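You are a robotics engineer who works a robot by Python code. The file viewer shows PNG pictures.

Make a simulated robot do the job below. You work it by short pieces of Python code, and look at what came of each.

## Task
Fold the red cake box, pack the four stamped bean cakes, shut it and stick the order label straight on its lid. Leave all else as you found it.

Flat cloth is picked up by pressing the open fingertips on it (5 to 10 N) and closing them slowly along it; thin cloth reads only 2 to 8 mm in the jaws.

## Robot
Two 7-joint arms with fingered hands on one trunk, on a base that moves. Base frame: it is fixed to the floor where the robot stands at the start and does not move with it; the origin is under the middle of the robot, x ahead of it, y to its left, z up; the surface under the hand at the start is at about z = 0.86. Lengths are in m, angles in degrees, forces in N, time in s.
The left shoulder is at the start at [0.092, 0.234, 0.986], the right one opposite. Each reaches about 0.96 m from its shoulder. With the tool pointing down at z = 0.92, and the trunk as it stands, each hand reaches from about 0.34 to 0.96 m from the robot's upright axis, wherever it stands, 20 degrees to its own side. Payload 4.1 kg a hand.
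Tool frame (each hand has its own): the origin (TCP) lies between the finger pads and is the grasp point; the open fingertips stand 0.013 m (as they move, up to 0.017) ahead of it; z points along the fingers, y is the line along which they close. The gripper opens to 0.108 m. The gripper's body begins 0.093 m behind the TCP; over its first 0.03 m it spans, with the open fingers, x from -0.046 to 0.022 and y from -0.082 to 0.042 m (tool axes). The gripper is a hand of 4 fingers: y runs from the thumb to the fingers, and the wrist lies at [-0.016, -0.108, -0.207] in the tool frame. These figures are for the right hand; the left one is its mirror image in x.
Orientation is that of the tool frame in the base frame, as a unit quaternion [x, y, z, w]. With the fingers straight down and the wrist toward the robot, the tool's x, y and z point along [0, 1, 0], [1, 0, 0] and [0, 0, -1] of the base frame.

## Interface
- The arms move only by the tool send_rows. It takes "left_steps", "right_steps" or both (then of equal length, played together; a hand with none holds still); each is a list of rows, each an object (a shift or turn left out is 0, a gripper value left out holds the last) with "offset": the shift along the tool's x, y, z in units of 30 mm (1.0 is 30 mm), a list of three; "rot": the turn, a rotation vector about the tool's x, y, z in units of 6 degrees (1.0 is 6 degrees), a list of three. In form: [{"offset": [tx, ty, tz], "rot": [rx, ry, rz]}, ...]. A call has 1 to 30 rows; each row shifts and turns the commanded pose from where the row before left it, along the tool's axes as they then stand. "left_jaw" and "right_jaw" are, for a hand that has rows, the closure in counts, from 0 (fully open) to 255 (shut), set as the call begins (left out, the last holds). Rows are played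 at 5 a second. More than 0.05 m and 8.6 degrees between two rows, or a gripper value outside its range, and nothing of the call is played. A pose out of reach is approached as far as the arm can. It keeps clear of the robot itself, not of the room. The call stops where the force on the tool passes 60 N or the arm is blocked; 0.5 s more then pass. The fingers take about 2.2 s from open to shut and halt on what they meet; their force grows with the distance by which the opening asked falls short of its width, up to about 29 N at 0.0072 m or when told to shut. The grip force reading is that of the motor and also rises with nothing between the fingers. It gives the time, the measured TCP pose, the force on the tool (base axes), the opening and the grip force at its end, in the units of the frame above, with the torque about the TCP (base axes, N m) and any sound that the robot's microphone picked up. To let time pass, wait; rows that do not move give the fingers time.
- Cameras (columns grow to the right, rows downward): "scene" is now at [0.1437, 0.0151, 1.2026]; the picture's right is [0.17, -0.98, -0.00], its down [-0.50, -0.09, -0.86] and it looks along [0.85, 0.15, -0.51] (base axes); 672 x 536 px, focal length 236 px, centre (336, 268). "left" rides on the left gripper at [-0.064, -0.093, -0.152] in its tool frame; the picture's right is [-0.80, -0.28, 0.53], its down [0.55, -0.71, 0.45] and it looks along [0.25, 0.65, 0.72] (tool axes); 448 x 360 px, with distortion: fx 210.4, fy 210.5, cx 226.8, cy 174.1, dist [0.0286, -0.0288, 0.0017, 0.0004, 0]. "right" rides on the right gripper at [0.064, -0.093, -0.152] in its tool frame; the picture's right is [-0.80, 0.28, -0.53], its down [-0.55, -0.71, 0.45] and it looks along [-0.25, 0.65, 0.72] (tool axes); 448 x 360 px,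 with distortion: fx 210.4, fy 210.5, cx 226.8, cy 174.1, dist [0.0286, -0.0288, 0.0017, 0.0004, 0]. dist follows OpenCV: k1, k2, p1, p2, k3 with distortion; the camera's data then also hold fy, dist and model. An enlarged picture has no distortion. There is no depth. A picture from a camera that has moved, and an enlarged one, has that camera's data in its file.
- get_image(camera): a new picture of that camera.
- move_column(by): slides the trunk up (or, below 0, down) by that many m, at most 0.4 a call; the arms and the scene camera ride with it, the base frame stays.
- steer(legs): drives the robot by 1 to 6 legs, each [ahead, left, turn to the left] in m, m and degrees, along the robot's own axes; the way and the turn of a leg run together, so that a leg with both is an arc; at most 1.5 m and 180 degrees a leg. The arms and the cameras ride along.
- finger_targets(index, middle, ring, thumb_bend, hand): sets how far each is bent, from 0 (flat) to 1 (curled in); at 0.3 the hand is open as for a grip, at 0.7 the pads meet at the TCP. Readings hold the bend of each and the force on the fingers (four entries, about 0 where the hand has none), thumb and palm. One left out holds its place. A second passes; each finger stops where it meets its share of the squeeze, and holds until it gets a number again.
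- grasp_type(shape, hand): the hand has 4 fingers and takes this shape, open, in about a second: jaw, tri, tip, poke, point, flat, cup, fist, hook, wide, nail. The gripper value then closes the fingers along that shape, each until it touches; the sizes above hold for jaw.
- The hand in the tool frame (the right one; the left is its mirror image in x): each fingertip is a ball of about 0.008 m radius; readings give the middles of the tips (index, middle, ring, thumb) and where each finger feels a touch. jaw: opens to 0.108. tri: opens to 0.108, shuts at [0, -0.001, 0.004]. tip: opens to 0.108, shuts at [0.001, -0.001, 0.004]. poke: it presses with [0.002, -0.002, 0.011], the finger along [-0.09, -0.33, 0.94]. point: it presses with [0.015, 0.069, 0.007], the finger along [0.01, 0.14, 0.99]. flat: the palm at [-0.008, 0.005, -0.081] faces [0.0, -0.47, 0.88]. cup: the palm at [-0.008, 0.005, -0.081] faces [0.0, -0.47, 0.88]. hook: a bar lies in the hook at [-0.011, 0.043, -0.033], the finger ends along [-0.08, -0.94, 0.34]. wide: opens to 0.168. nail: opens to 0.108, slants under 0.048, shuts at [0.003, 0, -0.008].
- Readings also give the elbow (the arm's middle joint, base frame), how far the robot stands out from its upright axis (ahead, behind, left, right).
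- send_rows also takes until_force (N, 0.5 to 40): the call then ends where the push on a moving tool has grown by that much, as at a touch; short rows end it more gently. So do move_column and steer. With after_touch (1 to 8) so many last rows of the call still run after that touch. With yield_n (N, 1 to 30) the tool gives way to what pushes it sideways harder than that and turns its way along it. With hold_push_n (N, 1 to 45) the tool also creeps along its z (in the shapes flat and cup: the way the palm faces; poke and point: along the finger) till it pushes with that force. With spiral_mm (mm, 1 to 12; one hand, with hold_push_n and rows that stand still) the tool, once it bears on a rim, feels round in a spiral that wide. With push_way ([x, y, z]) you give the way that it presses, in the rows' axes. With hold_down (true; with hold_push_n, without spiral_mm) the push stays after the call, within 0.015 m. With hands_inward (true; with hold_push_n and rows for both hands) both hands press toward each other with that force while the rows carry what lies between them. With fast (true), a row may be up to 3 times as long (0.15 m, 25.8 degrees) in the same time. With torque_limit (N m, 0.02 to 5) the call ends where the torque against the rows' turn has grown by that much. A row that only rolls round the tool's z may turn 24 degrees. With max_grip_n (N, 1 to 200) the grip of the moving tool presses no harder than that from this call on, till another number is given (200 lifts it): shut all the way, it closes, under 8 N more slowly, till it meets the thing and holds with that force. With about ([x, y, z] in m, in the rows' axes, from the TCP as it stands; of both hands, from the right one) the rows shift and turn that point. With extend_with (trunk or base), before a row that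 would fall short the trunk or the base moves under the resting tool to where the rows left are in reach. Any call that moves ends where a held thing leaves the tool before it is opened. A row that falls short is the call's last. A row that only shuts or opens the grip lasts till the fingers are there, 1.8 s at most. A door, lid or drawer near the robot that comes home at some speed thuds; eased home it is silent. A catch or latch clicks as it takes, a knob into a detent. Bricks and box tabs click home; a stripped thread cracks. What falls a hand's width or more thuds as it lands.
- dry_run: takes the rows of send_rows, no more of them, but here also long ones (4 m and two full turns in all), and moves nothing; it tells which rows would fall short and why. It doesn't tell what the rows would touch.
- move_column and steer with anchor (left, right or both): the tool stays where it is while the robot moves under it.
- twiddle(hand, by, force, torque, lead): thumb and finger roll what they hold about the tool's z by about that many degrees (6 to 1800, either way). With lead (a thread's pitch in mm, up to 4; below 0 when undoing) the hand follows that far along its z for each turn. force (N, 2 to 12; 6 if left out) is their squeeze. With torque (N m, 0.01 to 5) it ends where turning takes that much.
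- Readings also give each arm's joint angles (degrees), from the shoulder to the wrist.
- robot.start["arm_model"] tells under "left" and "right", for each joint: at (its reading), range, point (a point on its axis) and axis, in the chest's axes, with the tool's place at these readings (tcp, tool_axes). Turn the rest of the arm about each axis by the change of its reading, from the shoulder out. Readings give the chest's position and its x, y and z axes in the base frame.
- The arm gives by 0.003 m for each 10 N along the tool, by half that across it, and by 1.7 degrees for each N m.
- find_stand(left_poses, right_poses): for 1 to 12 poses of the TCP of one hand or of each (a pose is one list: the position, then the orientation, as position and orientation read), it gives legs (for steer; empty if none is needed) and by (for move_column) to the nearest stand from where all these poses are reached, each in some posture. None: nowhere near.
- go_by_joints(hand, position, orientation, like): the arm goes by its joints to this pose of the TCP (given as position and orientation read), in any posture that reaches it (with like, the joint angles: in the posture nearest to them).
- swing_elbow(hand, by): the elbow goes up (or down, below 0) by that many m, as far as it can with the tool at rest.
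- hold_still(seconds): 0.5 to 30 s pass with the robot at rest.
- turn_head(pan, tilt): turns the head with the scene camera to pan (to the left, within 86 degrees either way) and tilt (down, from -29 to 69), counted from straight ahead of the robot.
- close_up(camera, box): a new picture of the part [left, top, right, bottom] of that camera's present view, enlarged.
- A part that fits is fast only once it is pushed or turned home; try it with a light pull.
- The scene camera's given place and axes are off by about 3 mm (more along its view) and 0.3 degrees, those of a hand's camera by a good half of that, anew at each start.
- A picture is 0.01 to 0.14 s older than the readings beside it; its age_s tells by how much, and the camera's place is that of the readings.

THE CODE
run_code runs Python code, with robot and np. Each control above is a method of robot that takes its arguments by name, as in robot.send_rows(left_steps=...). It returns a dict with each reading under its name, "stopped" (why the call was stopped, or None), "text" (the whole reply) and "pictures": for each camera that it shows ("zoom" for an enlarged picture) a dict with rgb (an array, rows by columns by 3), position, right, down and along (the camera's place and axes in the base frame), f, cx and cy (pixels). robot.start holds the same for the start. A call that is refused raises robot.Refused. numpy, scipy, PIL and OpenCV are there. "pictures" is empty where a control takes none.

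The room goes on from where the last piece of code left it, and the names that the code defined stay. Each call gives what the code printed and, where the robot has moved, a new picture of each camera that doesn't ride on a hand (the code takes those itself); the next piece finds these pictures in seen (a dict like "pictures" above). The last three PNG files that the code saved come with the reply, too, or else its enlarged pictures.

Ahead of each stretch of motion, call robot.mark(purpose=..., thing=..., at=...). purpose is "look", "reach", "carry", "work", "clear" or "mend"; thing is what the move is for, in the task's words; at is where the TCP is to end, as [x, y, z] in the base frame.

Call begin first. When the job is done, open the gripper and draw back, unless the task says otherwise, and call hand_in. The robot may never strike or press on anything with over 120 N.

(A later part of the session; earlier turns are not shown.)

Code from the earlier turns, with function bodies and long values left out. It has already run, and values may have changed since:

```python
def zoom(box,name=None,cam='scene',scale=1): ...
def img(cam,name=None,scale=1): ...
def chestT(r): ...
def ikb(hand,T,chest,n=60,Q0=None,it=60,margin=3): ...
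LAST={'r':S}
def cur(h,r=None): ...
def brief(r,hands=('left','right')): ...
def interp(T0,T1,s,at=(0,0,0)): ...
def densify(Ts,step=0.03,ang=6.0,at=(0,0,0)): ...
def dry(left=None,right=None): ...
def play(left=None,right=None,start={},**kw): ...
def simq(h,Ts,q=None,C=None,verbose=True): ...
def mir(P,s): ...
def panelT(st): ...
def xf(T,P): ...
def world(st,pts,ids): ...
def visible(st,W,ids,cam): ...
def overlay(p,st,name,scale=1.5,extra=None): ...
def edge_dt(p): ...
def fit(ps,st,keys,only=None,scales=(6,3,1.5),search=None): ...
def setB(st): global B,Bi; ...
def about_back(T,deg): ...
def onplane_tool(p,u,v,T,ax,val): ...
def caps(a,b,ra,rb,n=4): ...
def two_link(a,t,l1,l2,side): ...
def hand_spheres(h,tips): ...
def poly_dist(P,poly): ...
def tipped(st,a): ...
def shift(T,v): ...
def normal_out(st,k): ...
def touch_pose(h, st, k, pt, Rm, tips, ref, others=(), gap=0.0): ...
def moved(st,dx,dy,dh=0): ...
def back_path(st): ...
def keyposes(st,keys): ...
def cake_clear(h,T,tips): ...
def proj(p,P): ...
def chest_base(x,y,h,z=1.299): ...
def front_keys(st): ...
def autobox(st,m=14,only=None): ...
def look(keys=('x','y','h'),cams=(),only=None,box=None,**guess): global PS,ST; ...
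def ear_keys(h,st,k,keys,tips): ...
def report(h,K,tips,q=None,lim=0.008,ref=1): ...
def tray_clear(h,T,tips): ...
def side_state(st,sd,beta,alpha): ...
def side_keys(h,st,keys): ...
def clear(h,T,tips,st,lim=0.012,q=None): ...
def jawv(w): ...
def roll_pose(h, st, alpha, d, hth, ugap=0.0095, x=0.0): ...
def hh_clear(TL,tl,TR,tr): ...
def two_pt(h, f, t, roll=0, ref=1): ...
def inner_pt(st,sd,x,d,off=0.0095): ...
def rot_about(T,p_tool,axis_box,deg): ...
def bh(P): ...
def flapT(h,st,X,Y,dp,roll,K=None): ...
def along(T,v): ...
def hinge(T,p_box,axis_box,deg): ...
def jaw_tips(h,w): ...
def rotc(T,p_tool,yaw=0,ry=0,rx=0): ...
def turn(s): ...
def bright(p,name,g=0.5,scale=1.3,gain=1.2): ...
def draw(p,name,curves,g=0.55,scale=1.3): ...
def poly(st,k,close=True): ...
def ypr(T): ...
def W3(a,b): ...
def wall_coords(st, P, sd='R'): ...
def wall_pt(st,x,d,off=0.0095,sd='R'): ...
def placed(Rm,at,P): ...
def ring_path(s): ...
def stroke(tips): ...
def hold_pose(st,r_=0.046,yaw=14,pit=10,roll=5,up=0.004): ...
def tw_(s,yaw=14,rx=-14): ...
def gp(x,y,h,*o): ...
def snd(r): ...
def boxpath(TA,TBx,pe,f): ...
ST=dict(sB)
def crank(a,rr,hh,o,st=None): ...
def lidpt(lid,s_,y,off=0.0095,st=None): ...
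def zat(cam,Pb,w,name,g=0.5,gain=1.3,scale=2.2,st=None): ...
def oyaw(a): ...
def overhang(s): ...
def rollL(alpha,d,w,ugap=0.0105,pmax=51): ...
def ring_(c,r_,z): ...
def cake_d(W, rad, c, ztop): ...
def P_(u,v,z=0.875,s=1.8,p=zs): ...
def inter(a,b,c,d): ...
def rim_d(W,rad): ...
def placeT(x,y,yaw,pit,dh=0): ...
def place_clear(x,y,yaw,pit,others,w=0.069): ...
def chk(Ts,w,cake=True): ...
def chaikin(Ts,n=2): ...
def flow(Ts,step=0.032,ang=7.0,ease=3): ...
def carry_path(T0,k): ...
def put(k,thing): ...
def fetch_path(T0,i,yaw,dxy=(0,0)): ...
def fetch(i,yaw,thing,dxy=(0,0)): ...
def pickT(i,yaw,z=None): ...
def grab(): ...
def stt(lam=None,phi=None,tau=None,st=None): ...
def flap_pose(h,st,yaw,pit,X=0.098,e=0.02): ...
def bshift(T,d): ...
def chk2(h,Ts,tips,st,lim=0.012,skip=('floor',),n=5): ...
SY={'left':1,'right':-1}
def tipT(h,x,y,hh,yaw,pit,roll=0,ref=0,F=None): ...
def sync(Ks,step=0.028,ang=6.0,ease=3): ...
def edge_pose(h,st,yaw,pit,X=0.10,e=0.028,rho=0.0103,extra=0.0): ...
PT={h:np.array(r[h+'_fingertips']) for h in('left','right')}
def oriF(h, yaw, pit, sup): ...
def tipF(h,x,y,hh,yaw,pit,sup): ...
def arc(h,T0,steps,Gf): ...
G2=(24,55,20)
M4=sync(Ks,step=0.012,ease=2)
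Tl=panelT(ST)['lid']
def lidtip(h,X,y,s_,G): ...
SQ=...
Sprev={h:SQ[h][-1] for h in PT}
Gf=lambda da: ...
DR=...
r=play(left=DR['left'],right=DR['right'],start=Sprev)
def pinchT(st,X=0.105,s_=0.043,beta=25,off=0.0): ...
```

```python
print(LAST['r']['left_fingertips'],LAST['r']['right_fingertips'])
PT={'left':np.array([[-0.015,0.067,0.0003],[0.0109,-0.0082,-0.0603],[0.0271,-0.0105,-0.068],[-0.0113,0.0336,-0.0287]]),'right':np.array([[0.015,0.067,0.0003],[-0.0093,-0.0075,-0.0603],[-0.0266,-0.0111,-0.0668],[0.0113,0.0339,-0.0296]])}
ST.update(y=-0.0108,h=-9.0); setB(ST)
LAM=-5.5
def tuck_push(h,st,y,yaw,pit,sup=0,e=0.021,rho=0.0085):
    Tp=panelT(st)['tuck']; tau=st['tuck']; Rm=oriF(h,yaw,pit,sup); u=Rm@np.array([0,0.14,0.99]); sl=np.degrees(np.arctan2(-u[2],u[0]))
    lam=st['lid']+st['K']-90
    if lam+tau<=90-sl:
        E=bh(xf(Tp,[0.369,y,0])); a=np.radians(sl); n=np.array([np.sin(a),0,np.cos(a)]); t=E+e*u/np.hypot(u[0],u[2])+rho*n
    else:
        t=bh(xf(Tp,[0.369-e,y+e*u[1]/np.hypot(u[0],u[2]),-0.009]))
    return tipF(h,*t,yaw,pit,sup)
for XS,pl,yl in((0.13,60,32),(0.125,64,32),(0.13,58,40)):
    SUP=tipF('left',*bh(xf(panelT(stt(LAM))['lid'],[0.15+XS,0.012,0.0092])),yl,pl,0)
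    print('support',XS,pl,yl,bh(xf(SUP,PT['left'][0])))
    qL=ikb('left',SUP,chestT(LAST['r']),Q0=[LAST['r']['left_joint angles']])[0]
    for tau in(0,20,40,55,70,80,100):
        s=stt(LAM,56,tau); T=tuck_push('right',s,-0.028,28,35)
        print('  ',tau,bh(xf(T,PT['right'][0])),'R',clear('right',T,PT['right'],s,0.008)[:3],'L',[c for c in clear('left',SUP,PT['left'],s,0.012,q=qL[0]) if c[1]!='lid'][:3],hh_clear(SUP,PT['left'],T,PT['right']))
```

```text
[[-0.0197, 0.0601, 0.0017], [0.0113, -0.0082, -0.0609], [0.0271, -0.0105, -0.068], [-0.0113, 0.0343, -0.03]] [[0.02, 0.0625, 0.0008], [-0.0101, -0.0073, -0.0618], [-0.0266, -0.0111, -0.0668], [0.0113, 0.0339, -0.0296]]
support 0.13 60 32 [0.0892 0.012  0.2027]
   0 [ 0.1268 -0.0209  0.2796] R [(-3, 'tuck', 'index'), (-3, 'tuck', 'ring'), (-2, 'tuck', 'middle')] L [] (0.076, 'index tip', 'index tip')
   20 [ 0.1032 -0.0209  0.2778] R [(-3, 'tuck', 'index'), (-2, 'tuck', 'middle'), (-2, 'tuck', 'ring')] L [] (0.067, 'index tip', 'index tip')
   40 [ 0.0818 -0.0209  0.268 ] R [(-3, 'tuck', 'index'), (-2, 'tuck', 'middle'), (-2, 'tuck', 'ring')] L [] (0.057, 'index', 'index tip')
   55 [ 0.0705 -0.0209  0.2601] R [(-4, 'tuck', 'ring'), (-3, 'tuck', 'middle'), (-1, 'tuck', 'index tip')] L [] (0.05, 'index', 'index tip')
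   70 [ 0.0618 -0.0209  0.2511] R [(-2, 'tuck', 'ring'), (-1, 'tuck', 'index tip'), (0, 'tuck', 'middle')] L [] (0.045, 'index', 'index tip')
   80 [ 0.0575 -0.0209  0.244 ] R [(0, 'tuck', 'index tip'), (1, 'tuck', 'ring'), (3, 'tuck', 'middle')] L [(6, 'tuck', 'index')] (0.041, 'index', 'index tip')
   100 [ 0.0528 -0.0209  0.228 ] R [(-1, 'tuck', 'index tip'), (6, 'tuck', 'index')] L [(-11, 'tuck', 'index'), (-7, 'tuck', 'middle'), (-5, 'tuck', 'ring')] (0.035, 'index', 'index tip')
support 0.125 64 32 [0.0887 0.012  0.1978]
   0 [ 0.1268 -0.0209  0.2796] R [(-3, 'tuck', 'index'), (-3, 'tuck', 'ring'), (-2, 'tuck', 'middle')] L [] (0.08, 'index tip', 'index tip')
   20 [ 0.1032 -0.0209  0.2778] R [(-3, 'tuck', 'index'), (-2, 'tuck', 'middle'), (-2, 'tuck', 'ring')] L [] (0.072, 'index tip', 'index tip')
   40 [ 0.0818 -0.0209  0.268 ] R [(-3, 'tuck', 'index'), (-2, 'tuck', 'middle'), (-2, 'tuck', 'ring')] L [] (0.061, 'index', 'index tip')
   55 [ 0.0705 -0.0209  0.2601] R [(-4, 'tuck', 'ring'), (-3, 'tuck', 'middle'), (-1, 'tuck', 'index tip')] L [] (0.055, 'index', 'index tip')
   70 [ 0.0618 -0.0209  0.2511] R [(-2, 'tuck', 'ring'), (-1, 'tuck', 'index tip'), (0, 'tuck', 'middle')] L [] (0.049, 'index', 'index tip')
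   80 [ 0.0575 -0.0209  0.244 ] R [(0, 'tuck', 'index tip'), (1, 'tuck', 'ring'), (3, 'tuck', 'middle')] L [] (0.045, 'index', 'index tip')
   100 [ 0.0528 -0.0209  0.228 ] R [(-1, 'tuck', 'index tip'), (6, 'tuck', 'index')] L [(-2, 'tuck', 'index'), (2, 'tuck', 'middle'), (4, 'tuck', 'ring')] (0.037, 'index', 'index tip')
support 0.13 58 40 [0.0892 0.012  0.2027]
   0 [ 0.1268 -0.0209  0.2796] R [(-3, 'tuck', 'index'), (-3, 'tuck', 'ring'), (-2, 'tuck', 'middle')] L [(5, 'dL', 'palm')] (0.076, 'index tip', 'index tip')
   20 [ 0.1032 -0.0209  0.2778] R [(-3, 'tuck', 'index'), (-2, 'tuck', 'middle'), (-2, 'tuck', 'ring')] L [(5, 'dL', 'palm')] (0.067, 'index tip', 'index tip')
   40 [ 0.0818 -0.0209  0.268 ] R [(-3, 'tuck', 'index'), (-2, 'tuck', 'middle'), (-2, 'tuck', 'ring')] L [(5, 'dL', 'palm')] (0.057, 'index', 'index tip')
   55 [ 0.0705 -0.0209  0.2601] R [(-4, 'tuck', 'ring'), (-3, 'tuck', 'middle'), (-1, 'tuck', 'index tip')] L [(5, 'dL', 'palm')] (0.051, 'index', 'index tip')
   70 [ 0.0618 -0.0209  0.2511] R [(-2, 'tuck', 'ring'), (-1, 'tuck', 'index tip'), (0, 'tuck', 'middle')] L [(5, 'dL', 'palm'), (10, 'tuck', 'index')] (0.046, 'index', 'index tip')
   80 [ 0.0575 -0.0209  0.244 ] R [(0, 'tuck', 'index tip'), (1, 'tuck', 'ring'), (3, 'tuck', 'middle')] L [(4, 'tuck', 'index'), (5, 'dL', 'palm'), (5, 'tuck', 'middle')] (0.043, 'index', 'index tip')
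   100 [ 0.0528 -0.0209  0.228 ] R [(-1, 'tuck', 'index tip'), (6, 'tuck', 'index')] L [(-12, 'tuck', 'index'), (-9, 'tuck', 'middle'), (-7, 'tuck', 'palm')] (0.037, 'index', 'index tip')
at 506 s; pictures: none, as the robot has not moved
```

```python
SUP=tipF('left',*bh(xf(panelT(stt(LAM))['lid'],[0.15+0.125,0.012,0.0088])),30,64,0)
for yaw,pit,sup in((8,35,0),(12,42,0),(15,42,15),(15,45,-15)):
    print(yaw,pit,sup)
    for tau in(0,30,50,70,100):
        s=stt(LAM,56,tau); T=tuck_push('right',s,-0.012,yaw,pit,sup,e=0.019)
        print('  ',tau,bh(xf(T,PT['right'][0])),'R',clear('right',T,PT['right'],s,0.015)[:4],hh_clear(SUP,PT['left'],T,PT['right']))
```

```text
8 35 0
   0 [ 0.126  -0.0102  0.2822] R [(-3, 'tuck', 'index'), (10, 'tuck', 'index tip'), (12, 'tuck', 'middle'), (14, 'tuck', 'thumb tip')] (0.068, 'index', 'thumb')
   30 [ 0.0913 -0.0102  0.2764] R [(-3, 'tuck', 'index'), (5, 'tuck', 'index tip'), (12, 'tuck', 'middle'), (15, 'tuck', 'thumb tip')] (0.065, 'index', 'index tip')
   50 [ 0.0724 -0.0102  0.264 ] R [(-2, 'tuck', 'index'), (-1, 'tuck', 'index tip'), (11, 'tuck', 'middle'), (14, 'tuck', 'thumb tip')] (0.053, 'index', 'index tip')
   70 [ 0.06   -0.0102  0.252 ] R [(0, 'tuck', 'index tip'), (2, 'tuck', 'index'), (12, 'tuck', 'middle'), (13, 'tuck', 'thumb tip')] (0.043, 'index', 'index tip')
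   100 [ 0.0508 -0.0102  0.2279] R [(0, 'tuck', 'index tip'), (6, 'tuck', 'index')] (0.029, 'index', 'index tip')
12 42 0
   0 [ 0.1269 -0.0089  0.2845] R [(-3, 'tuck', 'index'), (9, 'tuck', 'middle'), (11, 'tuck', 'index tip'), (13, 'tuck', 'thumb tip')] (0.064, 'index', 'thumb')
   30 [ 0.0922 -0.0089  0.2787] R [(-3, 'tuck', 'index'), (6, 'tuck', 'index tip'), (10, 'tuck', 'middle'), (14, 'tuck', 'thumb tip')] (0.067, 'index', 'index tip')
   50 [ 0.0727 -0.0089  0.2654] R [(-3, 'tuck', 'index'), (1, 'tuck', 'index tip'), (10, 'tuck', 'middle'), (14, 'tuck', 'thumb tip')] (0.053, 'index', 'index tip')
   70 [ 0.06   -0.0089  0.252 ] R [(0, 'tuck', 'index tip'), (1, 'tuck', 'index'), (9, 'tuck', 'middle'), (12, 'tuck', 'thumb tip')] (0.042, 'index', 'index tip')
   100 [ 0.0508 -0.0089  0.2279] R [(0, 'tuck', 'index tip'), (5, 'tuck', 'index')] (0.028, 'index', 'index tip')
15 42 15
   0 [ 0.1268 -0.0082  0.2844] R [(-3, 'tuck', 'index'), (11, 'tuck', 'index tip'), (13, 'tuck', 'middle'), (14, 'tuck', 'thumb tip')] (0.053, 'index', 'thumb')
   30 [ 0.0921 -0.0082  0.2786] R [(-3, 'tuck', 'index'), (6, 'tuck', 'index tip'), (14, 'tuck', 'middle')] (0.062, 'index', 'thumb')
   50 [ 0.0726 -0.0082  0.2653] R [(-3, 'tuck', 'index'), (1, 'tuck', 'index tip'), (14, 'tuck', 'middle')] (0.053, 'index', 'index tip')
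   70 [ 0.06   -0.0082  0.252 ] R [(0, 'tuck', 'index tip'), (1, 'tuck', 'index'), (12, 'tuck', 'middle'), (14, 'tuck', 'thumb tip')] (0.042, 'index', 'index tip')
   100 [ 0.0508 -0.0082  0.2279] R [(0, 'tuck', 'index tip'), (5, 'tuck', 'index')] (0.027, 'index', 'index tip')
15 45 -15
   0 [ 0.1271 -0.008   0.2854] R [(-3, 'tuck', 'index'), (2, 'tuck', 'middle'), (2, 'tuck', 'ring'), (9, 'tuck', 'thumb tip')] (0.076, 'index', 'thumb')
   30 [ 0.0924 -0.008   0.2796] R [(-3, 'tuck', 'index'), (2, 'tuck', 'middle'), (2, 'tuck', 'ring'), (7, 'tuck', 'index tip')] (0.068, 'index', 'index tip')
   50 [ 0.0729 -0.008   0.2663] R [(-3, 'tuck', 'index'), (1, 'tuck', 'index tip'), (2, 'tuck', 'middle'), (2, 'tuck', 'ring')] (0.054, 'index', 'index tip')
   70 [ 0.06  -0.008  0.252] R [(0, 'tuck', 'index tip'), (1, 'tuck', 'index'), (3, 'tuck', 'middle'), (3, 'tuck', 'ring')] (0.042, 'index', 'index tip')
   100 [ 0.0508 -0.008   0.2279] R [(0, 'tuck', 'index tip'), (5, 'tuck', 'index'), (12, 'tuck', 'middle'), (12, 'tuck', 'ring')] (0.027, 'index', 'index tip')
at 506 s; pictures: none, as the robot has not moved
```

```python
GP=(12,35,10); GS=(30,64,0)
Sprev={h:DR[h][-1] for h in PT}
tl=bh(xf(Sprev['left'],PT['left'][0])); tr=bh(xf(Sprev['right'],PT['right'][0])); print(tl,tr)
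Ks={'left':[Sprev['left'],tipF('left',0.008,0.106,0.183,26,56,17),tipF('left',0.005,0.04,0.194,28,61,6),tipF('left',0.05,0.014,0.198,*GS),tipF('left',0.078,0.012,0.198,*GS)],
    'right':[Sprev['right'],tipF('right',0.004,-0.106,0.188,25,54,19),tipF('right',0.02,-0.07,0.29,19,45,15),tipF('right',0.085,-0.02,0.335,14,37,11),tipF('right',0.133,-0.009,0.322,*GP),tipF('right',0.13,-0.009,0.29,*GP)]}
M5=sync(Ks,step=0.026)
s=stt(LAM,56,0)
for h in PT: chk2(h,M5[h][3:],PT[h],s,0.015); print(len(M5[h]))
print([hh_clear(a,PT['left'],b,PT['right'])[0] for a,b in zip(M5['left'],M5['right'])])
TP=[tuck_push('right',stt(LAM,56,t),-0.012,*GP,e=0.021) for t in range(0,101,10)]
dry(left=M5['left'],right=M5['right']+TP)
for h in PT: simq(h,M5[h]+(TP if h=='right' else []))
```

```text
[0.036  0.1065 0.1834] [ 0.0361 -0.1089  0.1826]
left [((10, 'lid', 'index tip'), [0.06, 0.04, 0.138]), ((15, 'lid', 'index tip'), [0.056, 0.04, 0.138])] [  2.  19. -28. 109.   1.  -1.  16.]
14
right [((5, 'tuck', 'index'), [0.076, -0.024, 0.251]), ((12, 'tuck', 'index'), [0.076, -0.024, 0.259])] [ 21. -16. -31. 113. -37. -73.  31.]
14
[0.179, 0.179, 0.172, 0.165, 0.149, 0.137, 0.129, 0.121, 0.112, 0.106, 0.099, 0.084, 0.07, 0.064]
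every row is in reach
left fingertips at the last pose, as now bent (base frame): [[0.609, -0.01, 1.06], [0.556, 0.065, 1.018], [0.561, 0.082, 1.019], [0.578, 0.019, 1.042]]
right fingertips at the last pose, as now bent (base frame): [[0.58, -0.029, 1.089], [0.482, -0.046, 1.094], [0.474, -0.063, 1.095], [0.535, -0.029, 1.094]]
    [-12.  14. -19. 124.   1. -18.  25.] [-0.55  0.24  0.93]
    [-14.  17. -21. 125.   1. -14.  24.] [-0.56  0.26  0.94]
    [-13.  17. -24. 124.   0. -10.  21.] [-0.56  0.26  0.94]
    [-10.  18. -27. 121.  -1.  -6.  18.] [-0.54  0.26  0.94]
    [ -6.  18. -28. 117.  -1.  -3.  17.] [-0.51  0.27  0.93]
    [ -2.  19. -28. 113.   0.  -1.  16.] [-0.48  0.27  0.94]
    [  2.  19. -28. 110.   1.  -1.  16.] [-0.46  0.27  0.94]
    [  2.  19. -28. 109.   1.  -1.  16.] [-0.45  0.27  0.94]
    [-15.  -1. -29. 118. -36. -18.  45.] [-0.53 -0.29  0.93]
    [ -7.  -3. -39. 131. -38. -47.  38.] [-0.49 -0.28  0.92]
    [ 14. -15. -37. 127. -38. -75.  27.] [-0.37 -0.19  0.95]
    [ 22. -17. -30. 113. -37. -74.  30.] [-0.32 -0.17  0.97]
    [ 16. -16. -34. 116. -40. -72.  31.] [-0.35 -0.18  0.96]
    [  9. -15. -40. 119. -44. -71.  33.] [-0.39 -0.19  0.95]
    [  4. -13. -43. 118. -46. -67.  36.] [-0.42 -0.2   0.94]
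    [  4. -13. -43. 118. -46. -67.  36.] [-0.42 -0.2   0.94]
at 506 s; pictures: scene
```

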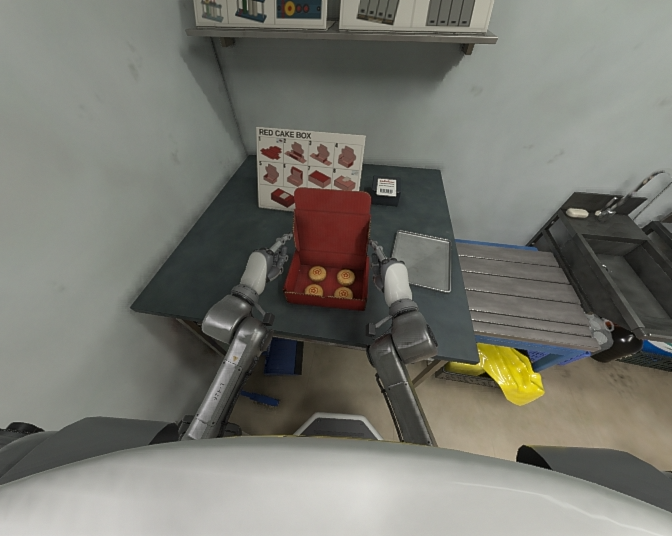

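```python
robot.mark(purpose='reach',thing='tuck flap of the red cake box',at=M5['right'][-1][:3,3].tolist())
r=play(left=M5['left'],right=M5['right'],start=Sprev); brief(r); print(r['left_fingertips'][0],r['right_fingertips'][0])
look(keys=('x','y','h','lid','dL','dR','tuck'),cams=('left','right'),dL=56,dR=56); print(ST)
for h in PT:
    t=xf(cur(h),np.array(r[h+'_fingertips'][0])); print(h,xf(np.linalg.inv(panelT(ST)['lid']),t).round(4))
```

```text
t 508.8 stopped: None
left tcp(box) [0.061  0.0382 0.9994] F(box) [ 1.4 -0.9  0.2] w 0.1037 ff [0.1, 0.0, 0.0, 0.0, 0.0, 0.0] q [  2.  18. -28. 110.   1.  -1.  16.] elb [-0.45  0.27  0.93]
   tips(box) [[0.0793, 0.0108, 1.0607], [0.0163, 0.0774, 1.0186], [0.0178, 0.0948, 1.0196], [0.0451, 0.0347, 1.0435]]
right tcp(box) [ 0.0746 -0.0245  1.1127] F(box) [-0.4  0.7 -1.4] w 0.1036 ff [0.0, 0.0, 0.0, 0.0, 0.0, 0.0] q [ 37.  11. -51. 117. -24. -90.  63.] elb [-0.2  -0.33  1.01]
   tips(box) [[0.1282, -0.0101, 1.1523], [0.0351, -0.0437, 1.1579], [0.0306, -0.0608, 1.1579], [0.0852, -0.0176, 1.1573]]
   > left joints allow a turn about the tool's z of: [160.0, -30.0]
   > right joints allow a turn about the tool's z of: [50.0, -350.0]
[-0.015, 0.068, -0.0002] [0.0144, 0.0667, -0.0005]
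fit {'x': 0.5222, 'y': -0.0079, 'h': -10.9, 'lid': 0.7, 'dL': 57.4, 'dR': 54.6, 'tuck': 2.4} inl 0.58
{'x': 0.5221897371609188, 'y': -0.00785577980514933, 'h': -10.893825560591846, 'z': 0.8605, 'rx': 0, 'ry': 0, 'F': 88.15005645587999, 'K': 83.0, 'lid': 0.697879944663453, 'tuck': 2.4334437975827186, 'eFL': 90, 'eKL': 90, 'dL': 57.436216362880515, 'oL': 90, 'sL': 88, 'iL': 92, 'eFR': 90, 'eKR': 90, 'dR': 54.62359398255332, 'oR': 90, 'sR': 88, 'iR': 92}
left [0.2771 0.0118 0.0134]
right [ 0.3736 -0.0074 -0.0258]
at 509 s; pictures: scene, a.png, b.png, c.png
```

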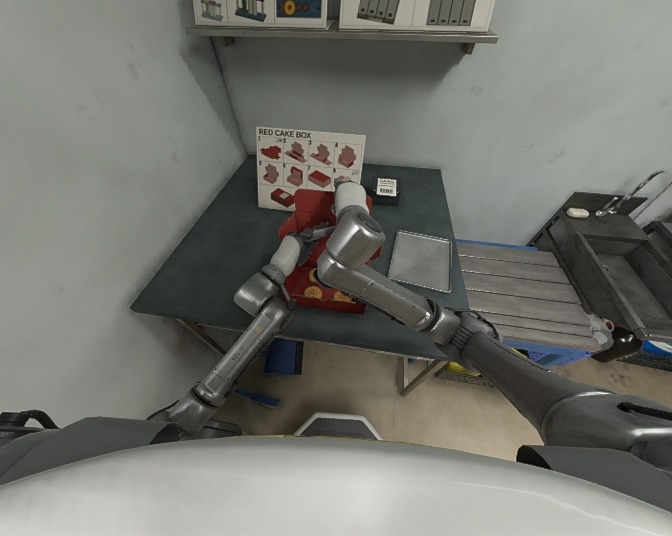

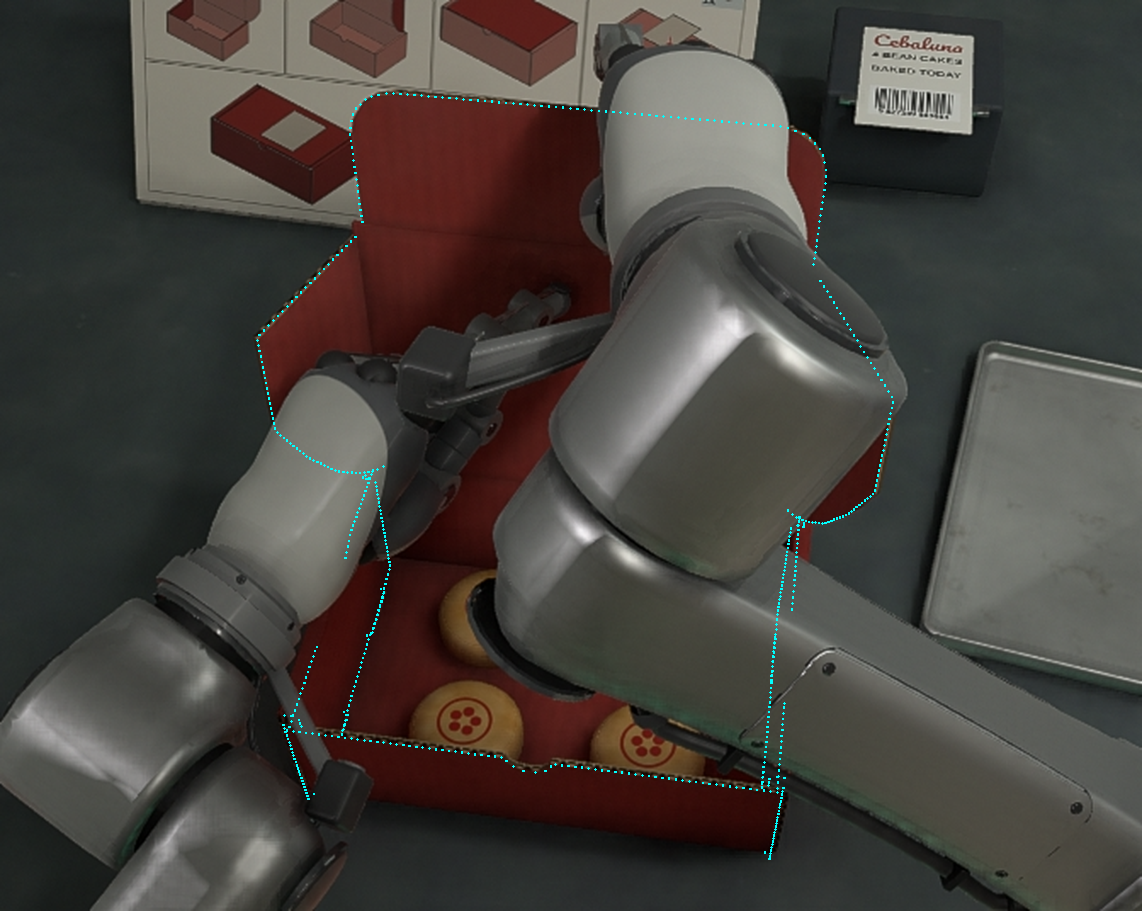

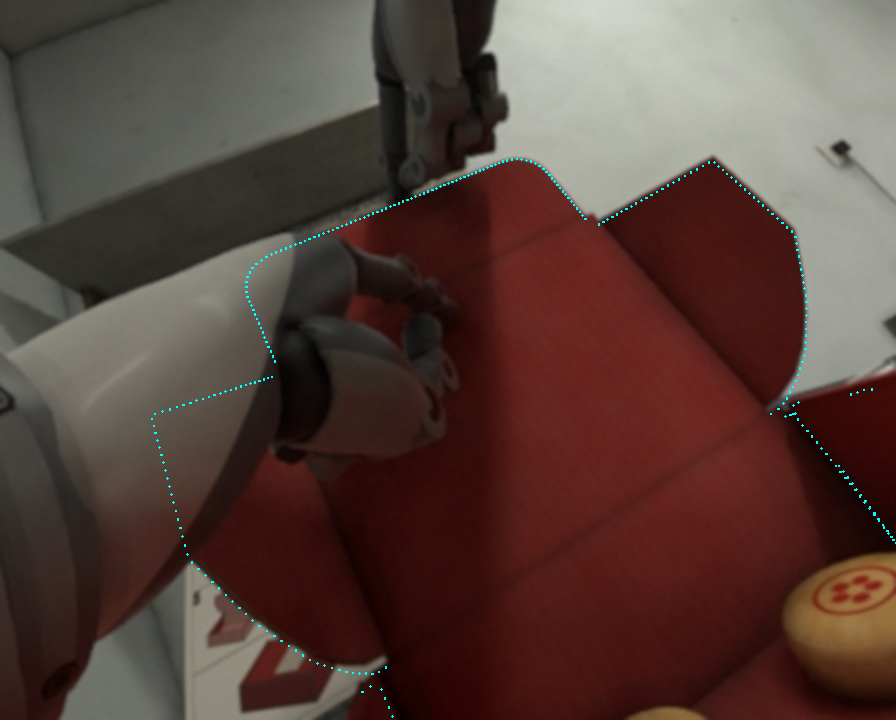

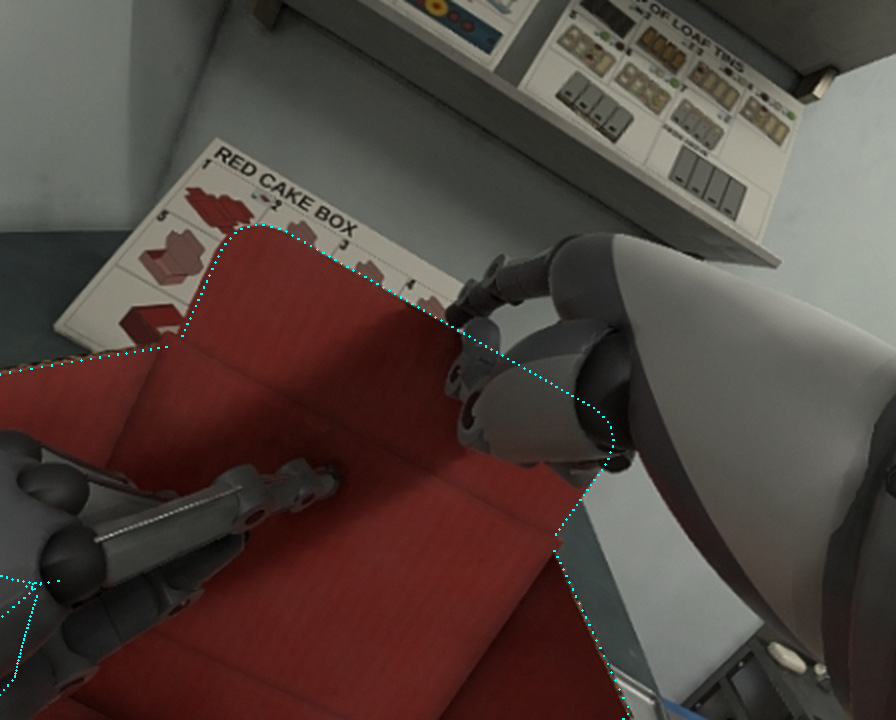

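```python
Sprev={h:M5[h][-1] for h in PT}
ST['tuck']=1.0; LAM=ST['lid']+ST['K']-90
SUP=tipF('left',*bh(xf(panelT(ST)['lid'],[0.15+0.125,0.012,0.008])),*GS)
TP=[tuck_push('right',stt(LAM+max(t-70,0)*0.08,56,t),-0.010,*GP,e=0.021,rho=0.0075) for t in (0,4,10,18,27,36,45,54,63,72,81,90,98,103)]
SUPB=bshift(SUP,(-0.012,0.002,-0.008))
LL=[SUP]*10+[interp(SUP,SUPB,s) for s in(0.15,0.5,0.85,1)]
robot.mark(purpose='work',thing='tuck flap of the red cake box',at=TP[-1][:3,3].tolist())
r=play(left=LL[:7],right=TP[:7],start=Sprev); brief(r)
look(keys=('x','y','h','lid','tuck'),cams=('left','right'),tuck=45); print(ST)
```

```text
t 510.7 stopped: None
left tcp(box) [0.0734 0.0382 0.9988] F(box) [-2.7 -0.8 -0.3] w 0.0 ff [2.5, 0.1, 0.1, 0.0, 0.1, 0.0] q [  4.  20. -29. 108.   3.   1.  17.] elb [-0.44  0.27  0.94]
   tips(box) [[0.0924, 0.0105, 1.0595], [0.0283, 0.0772, 1.0175], [0.0298, 0.0946, 1.0185], [0.0571, 0.0346, 1.0427]]
right tcp(box) [ 0.0221 -0.0207  1.0901] F(box) [1.  2.6 8.8] w 0.0001 ff [8.3, 0.1, 0.1, 0.0, 0.1, 0.0] q [ 34.  12. -60. 122. -31. -96.  68.] elb [-0.21 -0.34  0.99]
   tips(box) [[0.078, -0.0023, 1.1351], [-0.0177, -0.0402, 1.1349], [-0.0222, -0.0573, 1.1348], [0.0322, -0.0138, 1.1349]]
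   > left_touch: [[-0.0109, 0.0749, 0.0059], -, -, -]
   > right_touch: [[0.0164, 0.0636, -0.0153], -, -, -]
   > left joints allow a turn about the tool's z of: [170.0, -30.0]
   > right joints allow a turn about the tool's z of: [40.0, -350.0]
fit {'x': 0.5236, 'y': 0.0064, 'h': -18.9, 'lid': 0.6, 'tuck': 37.6} inl 0.25
{'x': 0.523551622474203, 'y': 0.006373063097519281, 'h': -18.89978148872434, 'z': 0.8605, 'rx': 0, 'ry': 0, 'F': 88.15005645587999, 'K': 83.0, 'lid': 0.5593853031273122, 'tuck': 37.5645277899924, 'eFL': 90, 'eKL': 90, 'dL': 57.436216362880515, 'oL': 90, 'sL': 88, 'iL': 92, 'eFR': 90, 'eKR': 90, 'dR': 54.62359398255332, 'oR': 90, 'sR': 88, 'iR': 92}
at 511 s; pictures: scene, a.png, b.png, c.png
```

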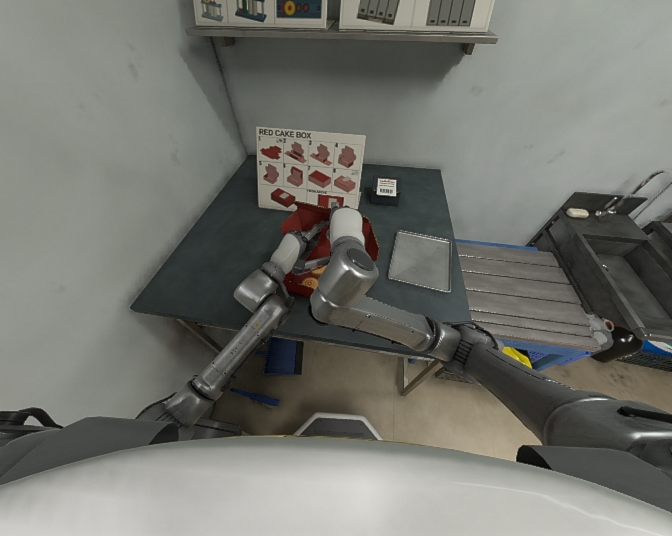

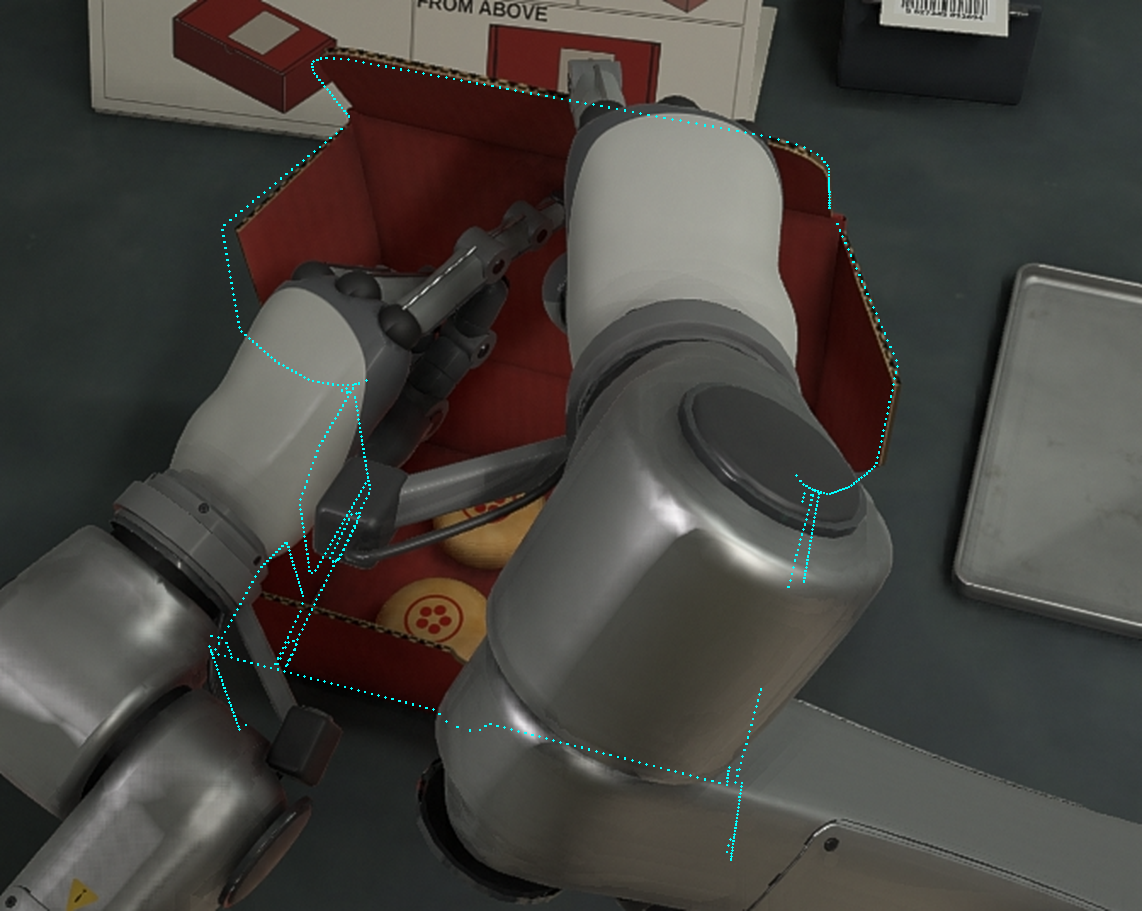

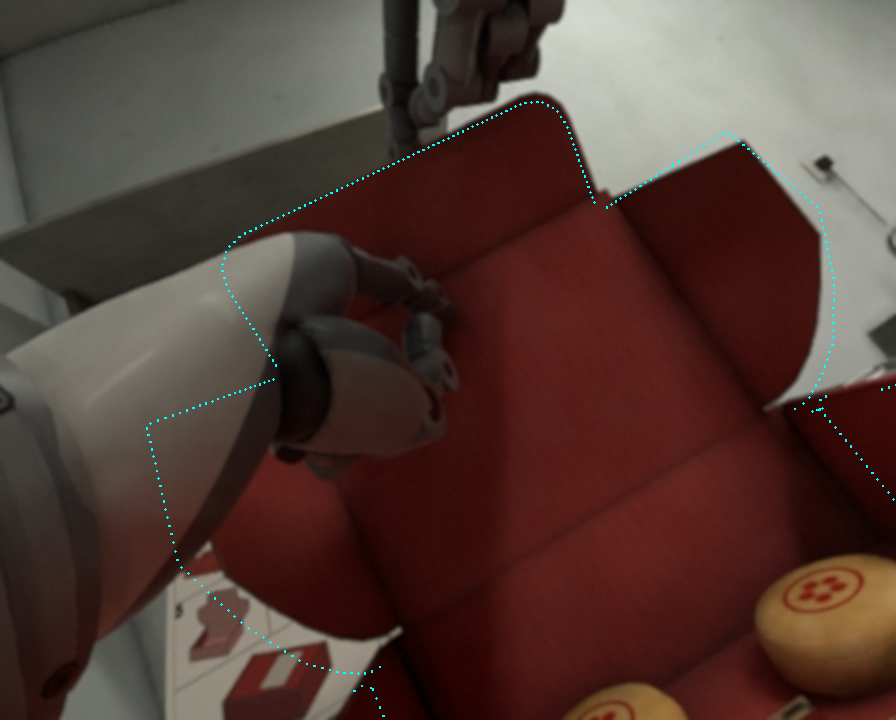

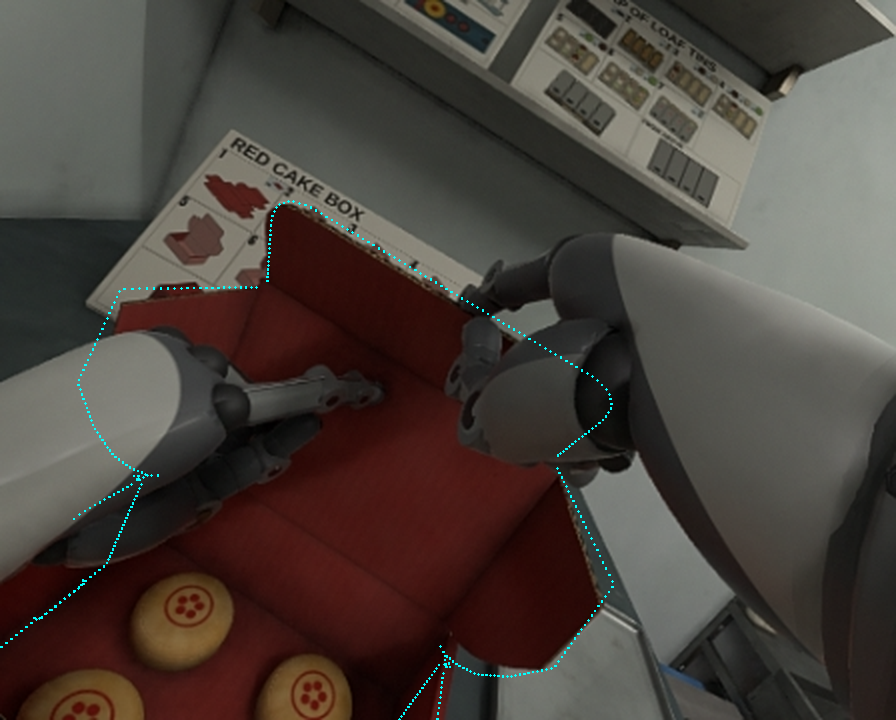

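```python
best=[]
PS=[zoom([260,180,420,320]),img('left'),img('right')]
for x,y,hh,lid,tk in((0.548,-0.005,-19,12,32),(0.54,0,-17,8,35),(0.555,-0.01,-20,15,30)):
    s=fit(PS,{**ST,'x':x,'y':y,'h':hh,'lid':lid,'tuck':tk},['x','y','h','lid','tuck','dL','dR']); best.append(s)
ST=best[0]; setB(ST)
for p,n,s in zip(PS,'abc',(1.7,2,2)): overlay(p,ST,n+'.png',s)
```

```text
fit {'x': 0.5546, 'y': -0.0069, 'h': -21.1, 'lid': 14.3, 'tuck': 30.1, 'dL': 51.1, 'dR': 57.4} inl 0.35
fit {'x': 0.5537, 'y': -0.0066, 'h': -21.0, 'lid': 13.8, 'tuck': 30.7, 'dL': 51.8, 'dR': 57.5} inl 0.37
fit {'x': 0.5547, 'y': -0.007, 'h': -21.1, 'lid': 14.3, 'tuck': 30.1, 'dL': 51.1, 'dR': 57.4} inl 0.36
at 512 s; pictures: a.png, b.png, c.png
```

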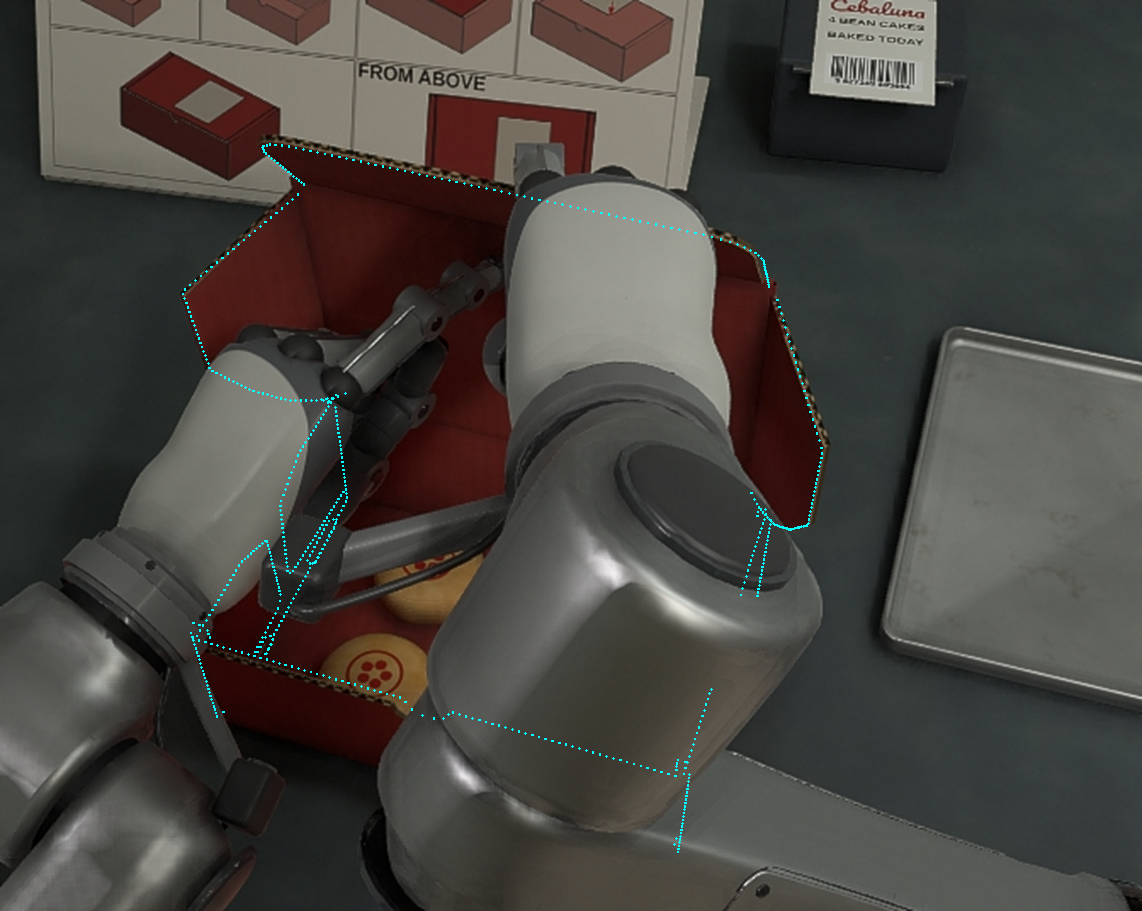

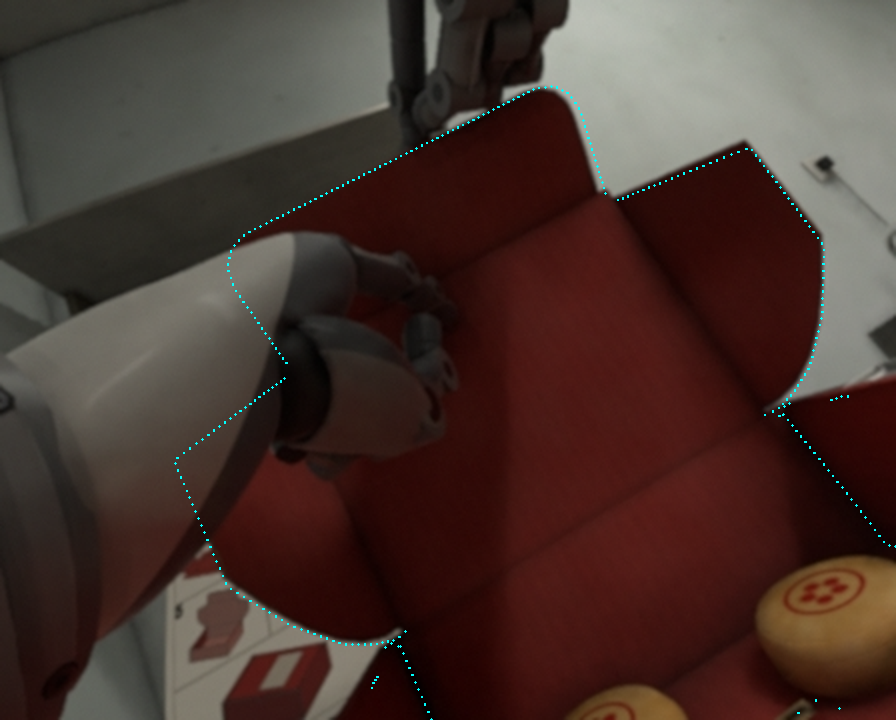

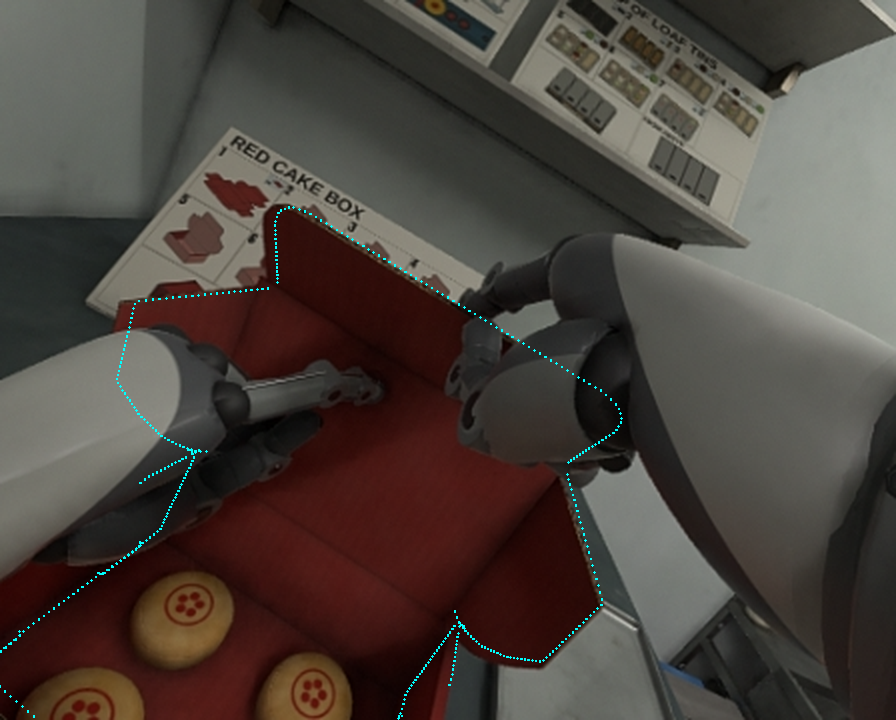

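```python
Sprev={'left':LL[6],'right':TP[6]}
rr=robot.get_image(camera='scene'); print([k for k in rr if k!='pictures'][:8])
r=LAST['r']
for h in PT:
    t=xf(cur(h),np.array(r[h+'_fingertips'][0])); print(h,'tip box',bh(t),'lid',xf(np.linalg.inv(panelT(ST)['lid']),t).round(4),'tuck',xf(np.linalg.inv(panelT(ST)['tuck']),t).round(4),'cmd tip',bh(xf(Sprev[h],PT[h][0])),np.round(ypr(Sprev[h]),1))
LAM=ST['lid']+ST['K']-90; print(LAM)
tl=bh(xf(Sprev['left'],PT['left'][0])); yl=-ypr(Sprev['left'])[0]
for tau,dX,pl in((30,0,64),(50,0,64),(60,0.004,64),(70,0.01,63),(80,0.016,62),(90,0.022,61),(100,0.026,60)):
    s=stt(LAM,None,tau); T=tuck_push('right',s,0.0,20,35+(tau-30)*0.25,14,e=0.019,rho=0.0075)
    S=tipF('left',tl[0]+dX*np.sin(np.radians(LAM)),tl[1],tl[2]-dX,yl,pl,0)
    q=ikb('left',S,chestT(r),Q0=[r['left_joint angles']])[0][0]
    print(tau,bh(xf(T,PT['right'][0])),'R',clear('right',T,PT['right'],s,0.01)[:3],'L',[c for c in clear('left',S,PT['left'],s,0.015,q=q) if c[1]!='lid'][:3],hh_clear(S,PT['left'],T,PT['right']))
```

```text
['stopped', 'text', 'taken']
left tip box [0.0591 0.0141 0.199 ] lid [0.2789 0.0141 0.0105] tuck [0.2871 0.0141 0.0202] cmd tip [0.0582 0.0155 0.1976] [-19.8  64.    0. ]
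right tip box [ 0.0472 -0.001   0.2746] lid [ 0.3554 -0.001   0.0127] tuck [ 0.3545 -0.001  -0.0163] cmd tip [ 0.0497 -0.0053  0.2652] [14.8 34.6  6.8]
7.289909012690458
30 [0.0437 0.0046 0.267 ] R [(-4, 'tuck', 'index'), (-1, 'tuck', 'index tip')] L [] (0.049, 'index', 'index tip')
50 [0.0304 0.005  0.2563] R [(0, 'tuck', 'index'), (0, 'tuck', 'index tip'), (9, 'tuck', 'middle')] L [] (0.037, 'index', 'index tip')
60 [0.025  0.0052 0.2495] R [(0, 'tuck', 'index tip'), (1, 'tuck', 'index'), (9, 'tuck', 'middle')] L [] (0.034, 'index', 'index tip')
70 [0.0209 0.0054 0.2418] R [(0, 'tuck', 'index tip'), (2, 'tuck', 'index'), (10, 'tuck', 'middle')] L [] (0.032, 'index', 'index tip')
80 [0.0182 0.0056 0.2335] R [(-1, 'tuck', 'index tip'), (3, 'tuck', 'index')] L [] (0.029, 'index', 'index tip')
90 [0.017  0.0058 0.2249] R [(-1, 'tuck', 'index tip'), (4, 'tuck', 'index')] L [(14, 'tuck', 'index')] (0.026, 'index', 'index tip')
100 [0.0173 0.0059 0.2163] R [(0, 'tuck', 'index tip'), (5, 'tuck', 'index')] L [(5, 'tuck', 'index'), (10, 'tuck', 'middle'), (11, 'tuck', 'ring')] (0.022, 'index', 'index tip')
at 512 s; pictures: none, as the robot has not moved
```

```python
LL=[];TP=[]
for tau,dX,pl,bk in((41,0,64,0),(49,0,64,0),(57,0.002,64,0),(66,0.007,63.3,0),(75,0.013,62.5,0),(84,0.019,61.5,0),(93,0.024,60.5,0.001),(101,0.027,60,0.004),(106,0.028,60,0.008)):
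    s=stt(LAM+max(tau-84,0)*0.06,None,tau); TP.append(tuck_push('right',s,-0.003,21.5-(tau-30)*0.04,35+(tau-35)*0.22,10+(tau-30)*0.05,e=0.019,rho=0.0075))
    LL.append(tipF('left',tl[0]+dX*np.sin(np.radians(LAM))-bk,tl[1],tl[2]-dX,yl,pl,0))
print([bh(xf(T,PT['right'][0])).tolist() for T in TP]); dry(left=LL,right=TP)
robot.mark(purpose='work',thing='tuck flap of the red cake box',at=TP[-1][:3,3].tolist())
r=play(left=LL,right=TP,start=Sprev); brief(r)
look(keys=('x','y','h','lid','tuck'),cams=('left','right'),tuck=98); print(ST)
```

```text
[[0.0361, 0.0019, 0.2616], [0.031, 0.002, 0.2569], [0.0265, 0.0021, 0.2516], [0.0224, 0.0022, 0.2449], [0.0194, 0.0022, 0.2377], [0.0175, 0.0023, 0.2301], [0.0155, 0.0023, 0.2217], [0.0149, 0.0023, 0.2142], [0.015, 0.0023, 0.2095]]
every row is in reach
left fingertips at the last pose, as now bent (base frame): [[0.612, -0.01, 1.032], [0.561, 0.068, 0.997], [0.566, 0.085, 0.998], [0.582, 0.02, 1.017]]
right fingertips at the last pose, as now bent (base frame): [[0.569, -0.013, 1.062], [0.474, -0.017, 1.046], [0.464, -0.032, 1.043], [0.527, -0.008, 1.06]]
t 514.0 stopped: None
left tcp(box) [0.0292 0.0415 0.9739] F(box) [-0.1  0.6  0.1] w 0.0 ff [0.1, 0.0, 0.1, 0.0, 0.1, 0.0] q [  3.  22. -30. 108.   3.  -2.  18.] elb [-0.52  0.18  0.94]
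   tips(box) [[0.056, 0.0171, 1.0323], [-0.0205, 0.0714, 0.9971], [-0.0221, 0.0888, 0.9986], [0.0169, 0.034, 1.0186]]
right tcp(box) [-0.0298 -0.0119  1.0201] F(box) [ 0.3 -0.3  4.6] w 0.1038 ff [4.7, 0.0, 0.1, 0.0, 0.1, 0.0] q [ 27.  12. -72. 107. -58. -89.  92.] elb [-0.21 -0.4   0.97]
   tips(box) [[0.0109, 0.0001, 1.0729], [-0.0774, -0.0391, 1.0512], [-0.0803, -0.0562, 1.048], [-0.031, -0.0107, 1.0665]]
   > right_touch: [[0.0144, 0.0629, 0.0048], -, -, -]
   > left joints allow a turn about the tool's z of: [170.0, -30.0]
   > right joints allow a turn about the tool's z of: [40.0, -180.0]
fit {'x': 0.5672, 'y': -0.0026, 'h': -29.8, 'lid': 22.0, 'tuck': 90.9} inl 0.42
{'x': 0.5672036360642505, 'y': -0.002578929585560158, 'h': -29.77964080896902, 'z': 0.8605, 'rx': 0, 'ry': 0, 'F': 88.15005645587999, 'K': 83.0, 'lid': 21.97934625274071, 'tuck': 90.9348450206574, 'eFL': 90, 'eKL': 90, 'dL': 51.076358116805594, 'oL': 90, 'sL': 88, 'iL': 92, 'eFR': 90, 'eKR': 90, 'dR': 57.427994487514844, 'oR': 90, 'sR': 88, 'iR': 92}
at 514 s; pictures: scene, a.png, b.png, c.png
```

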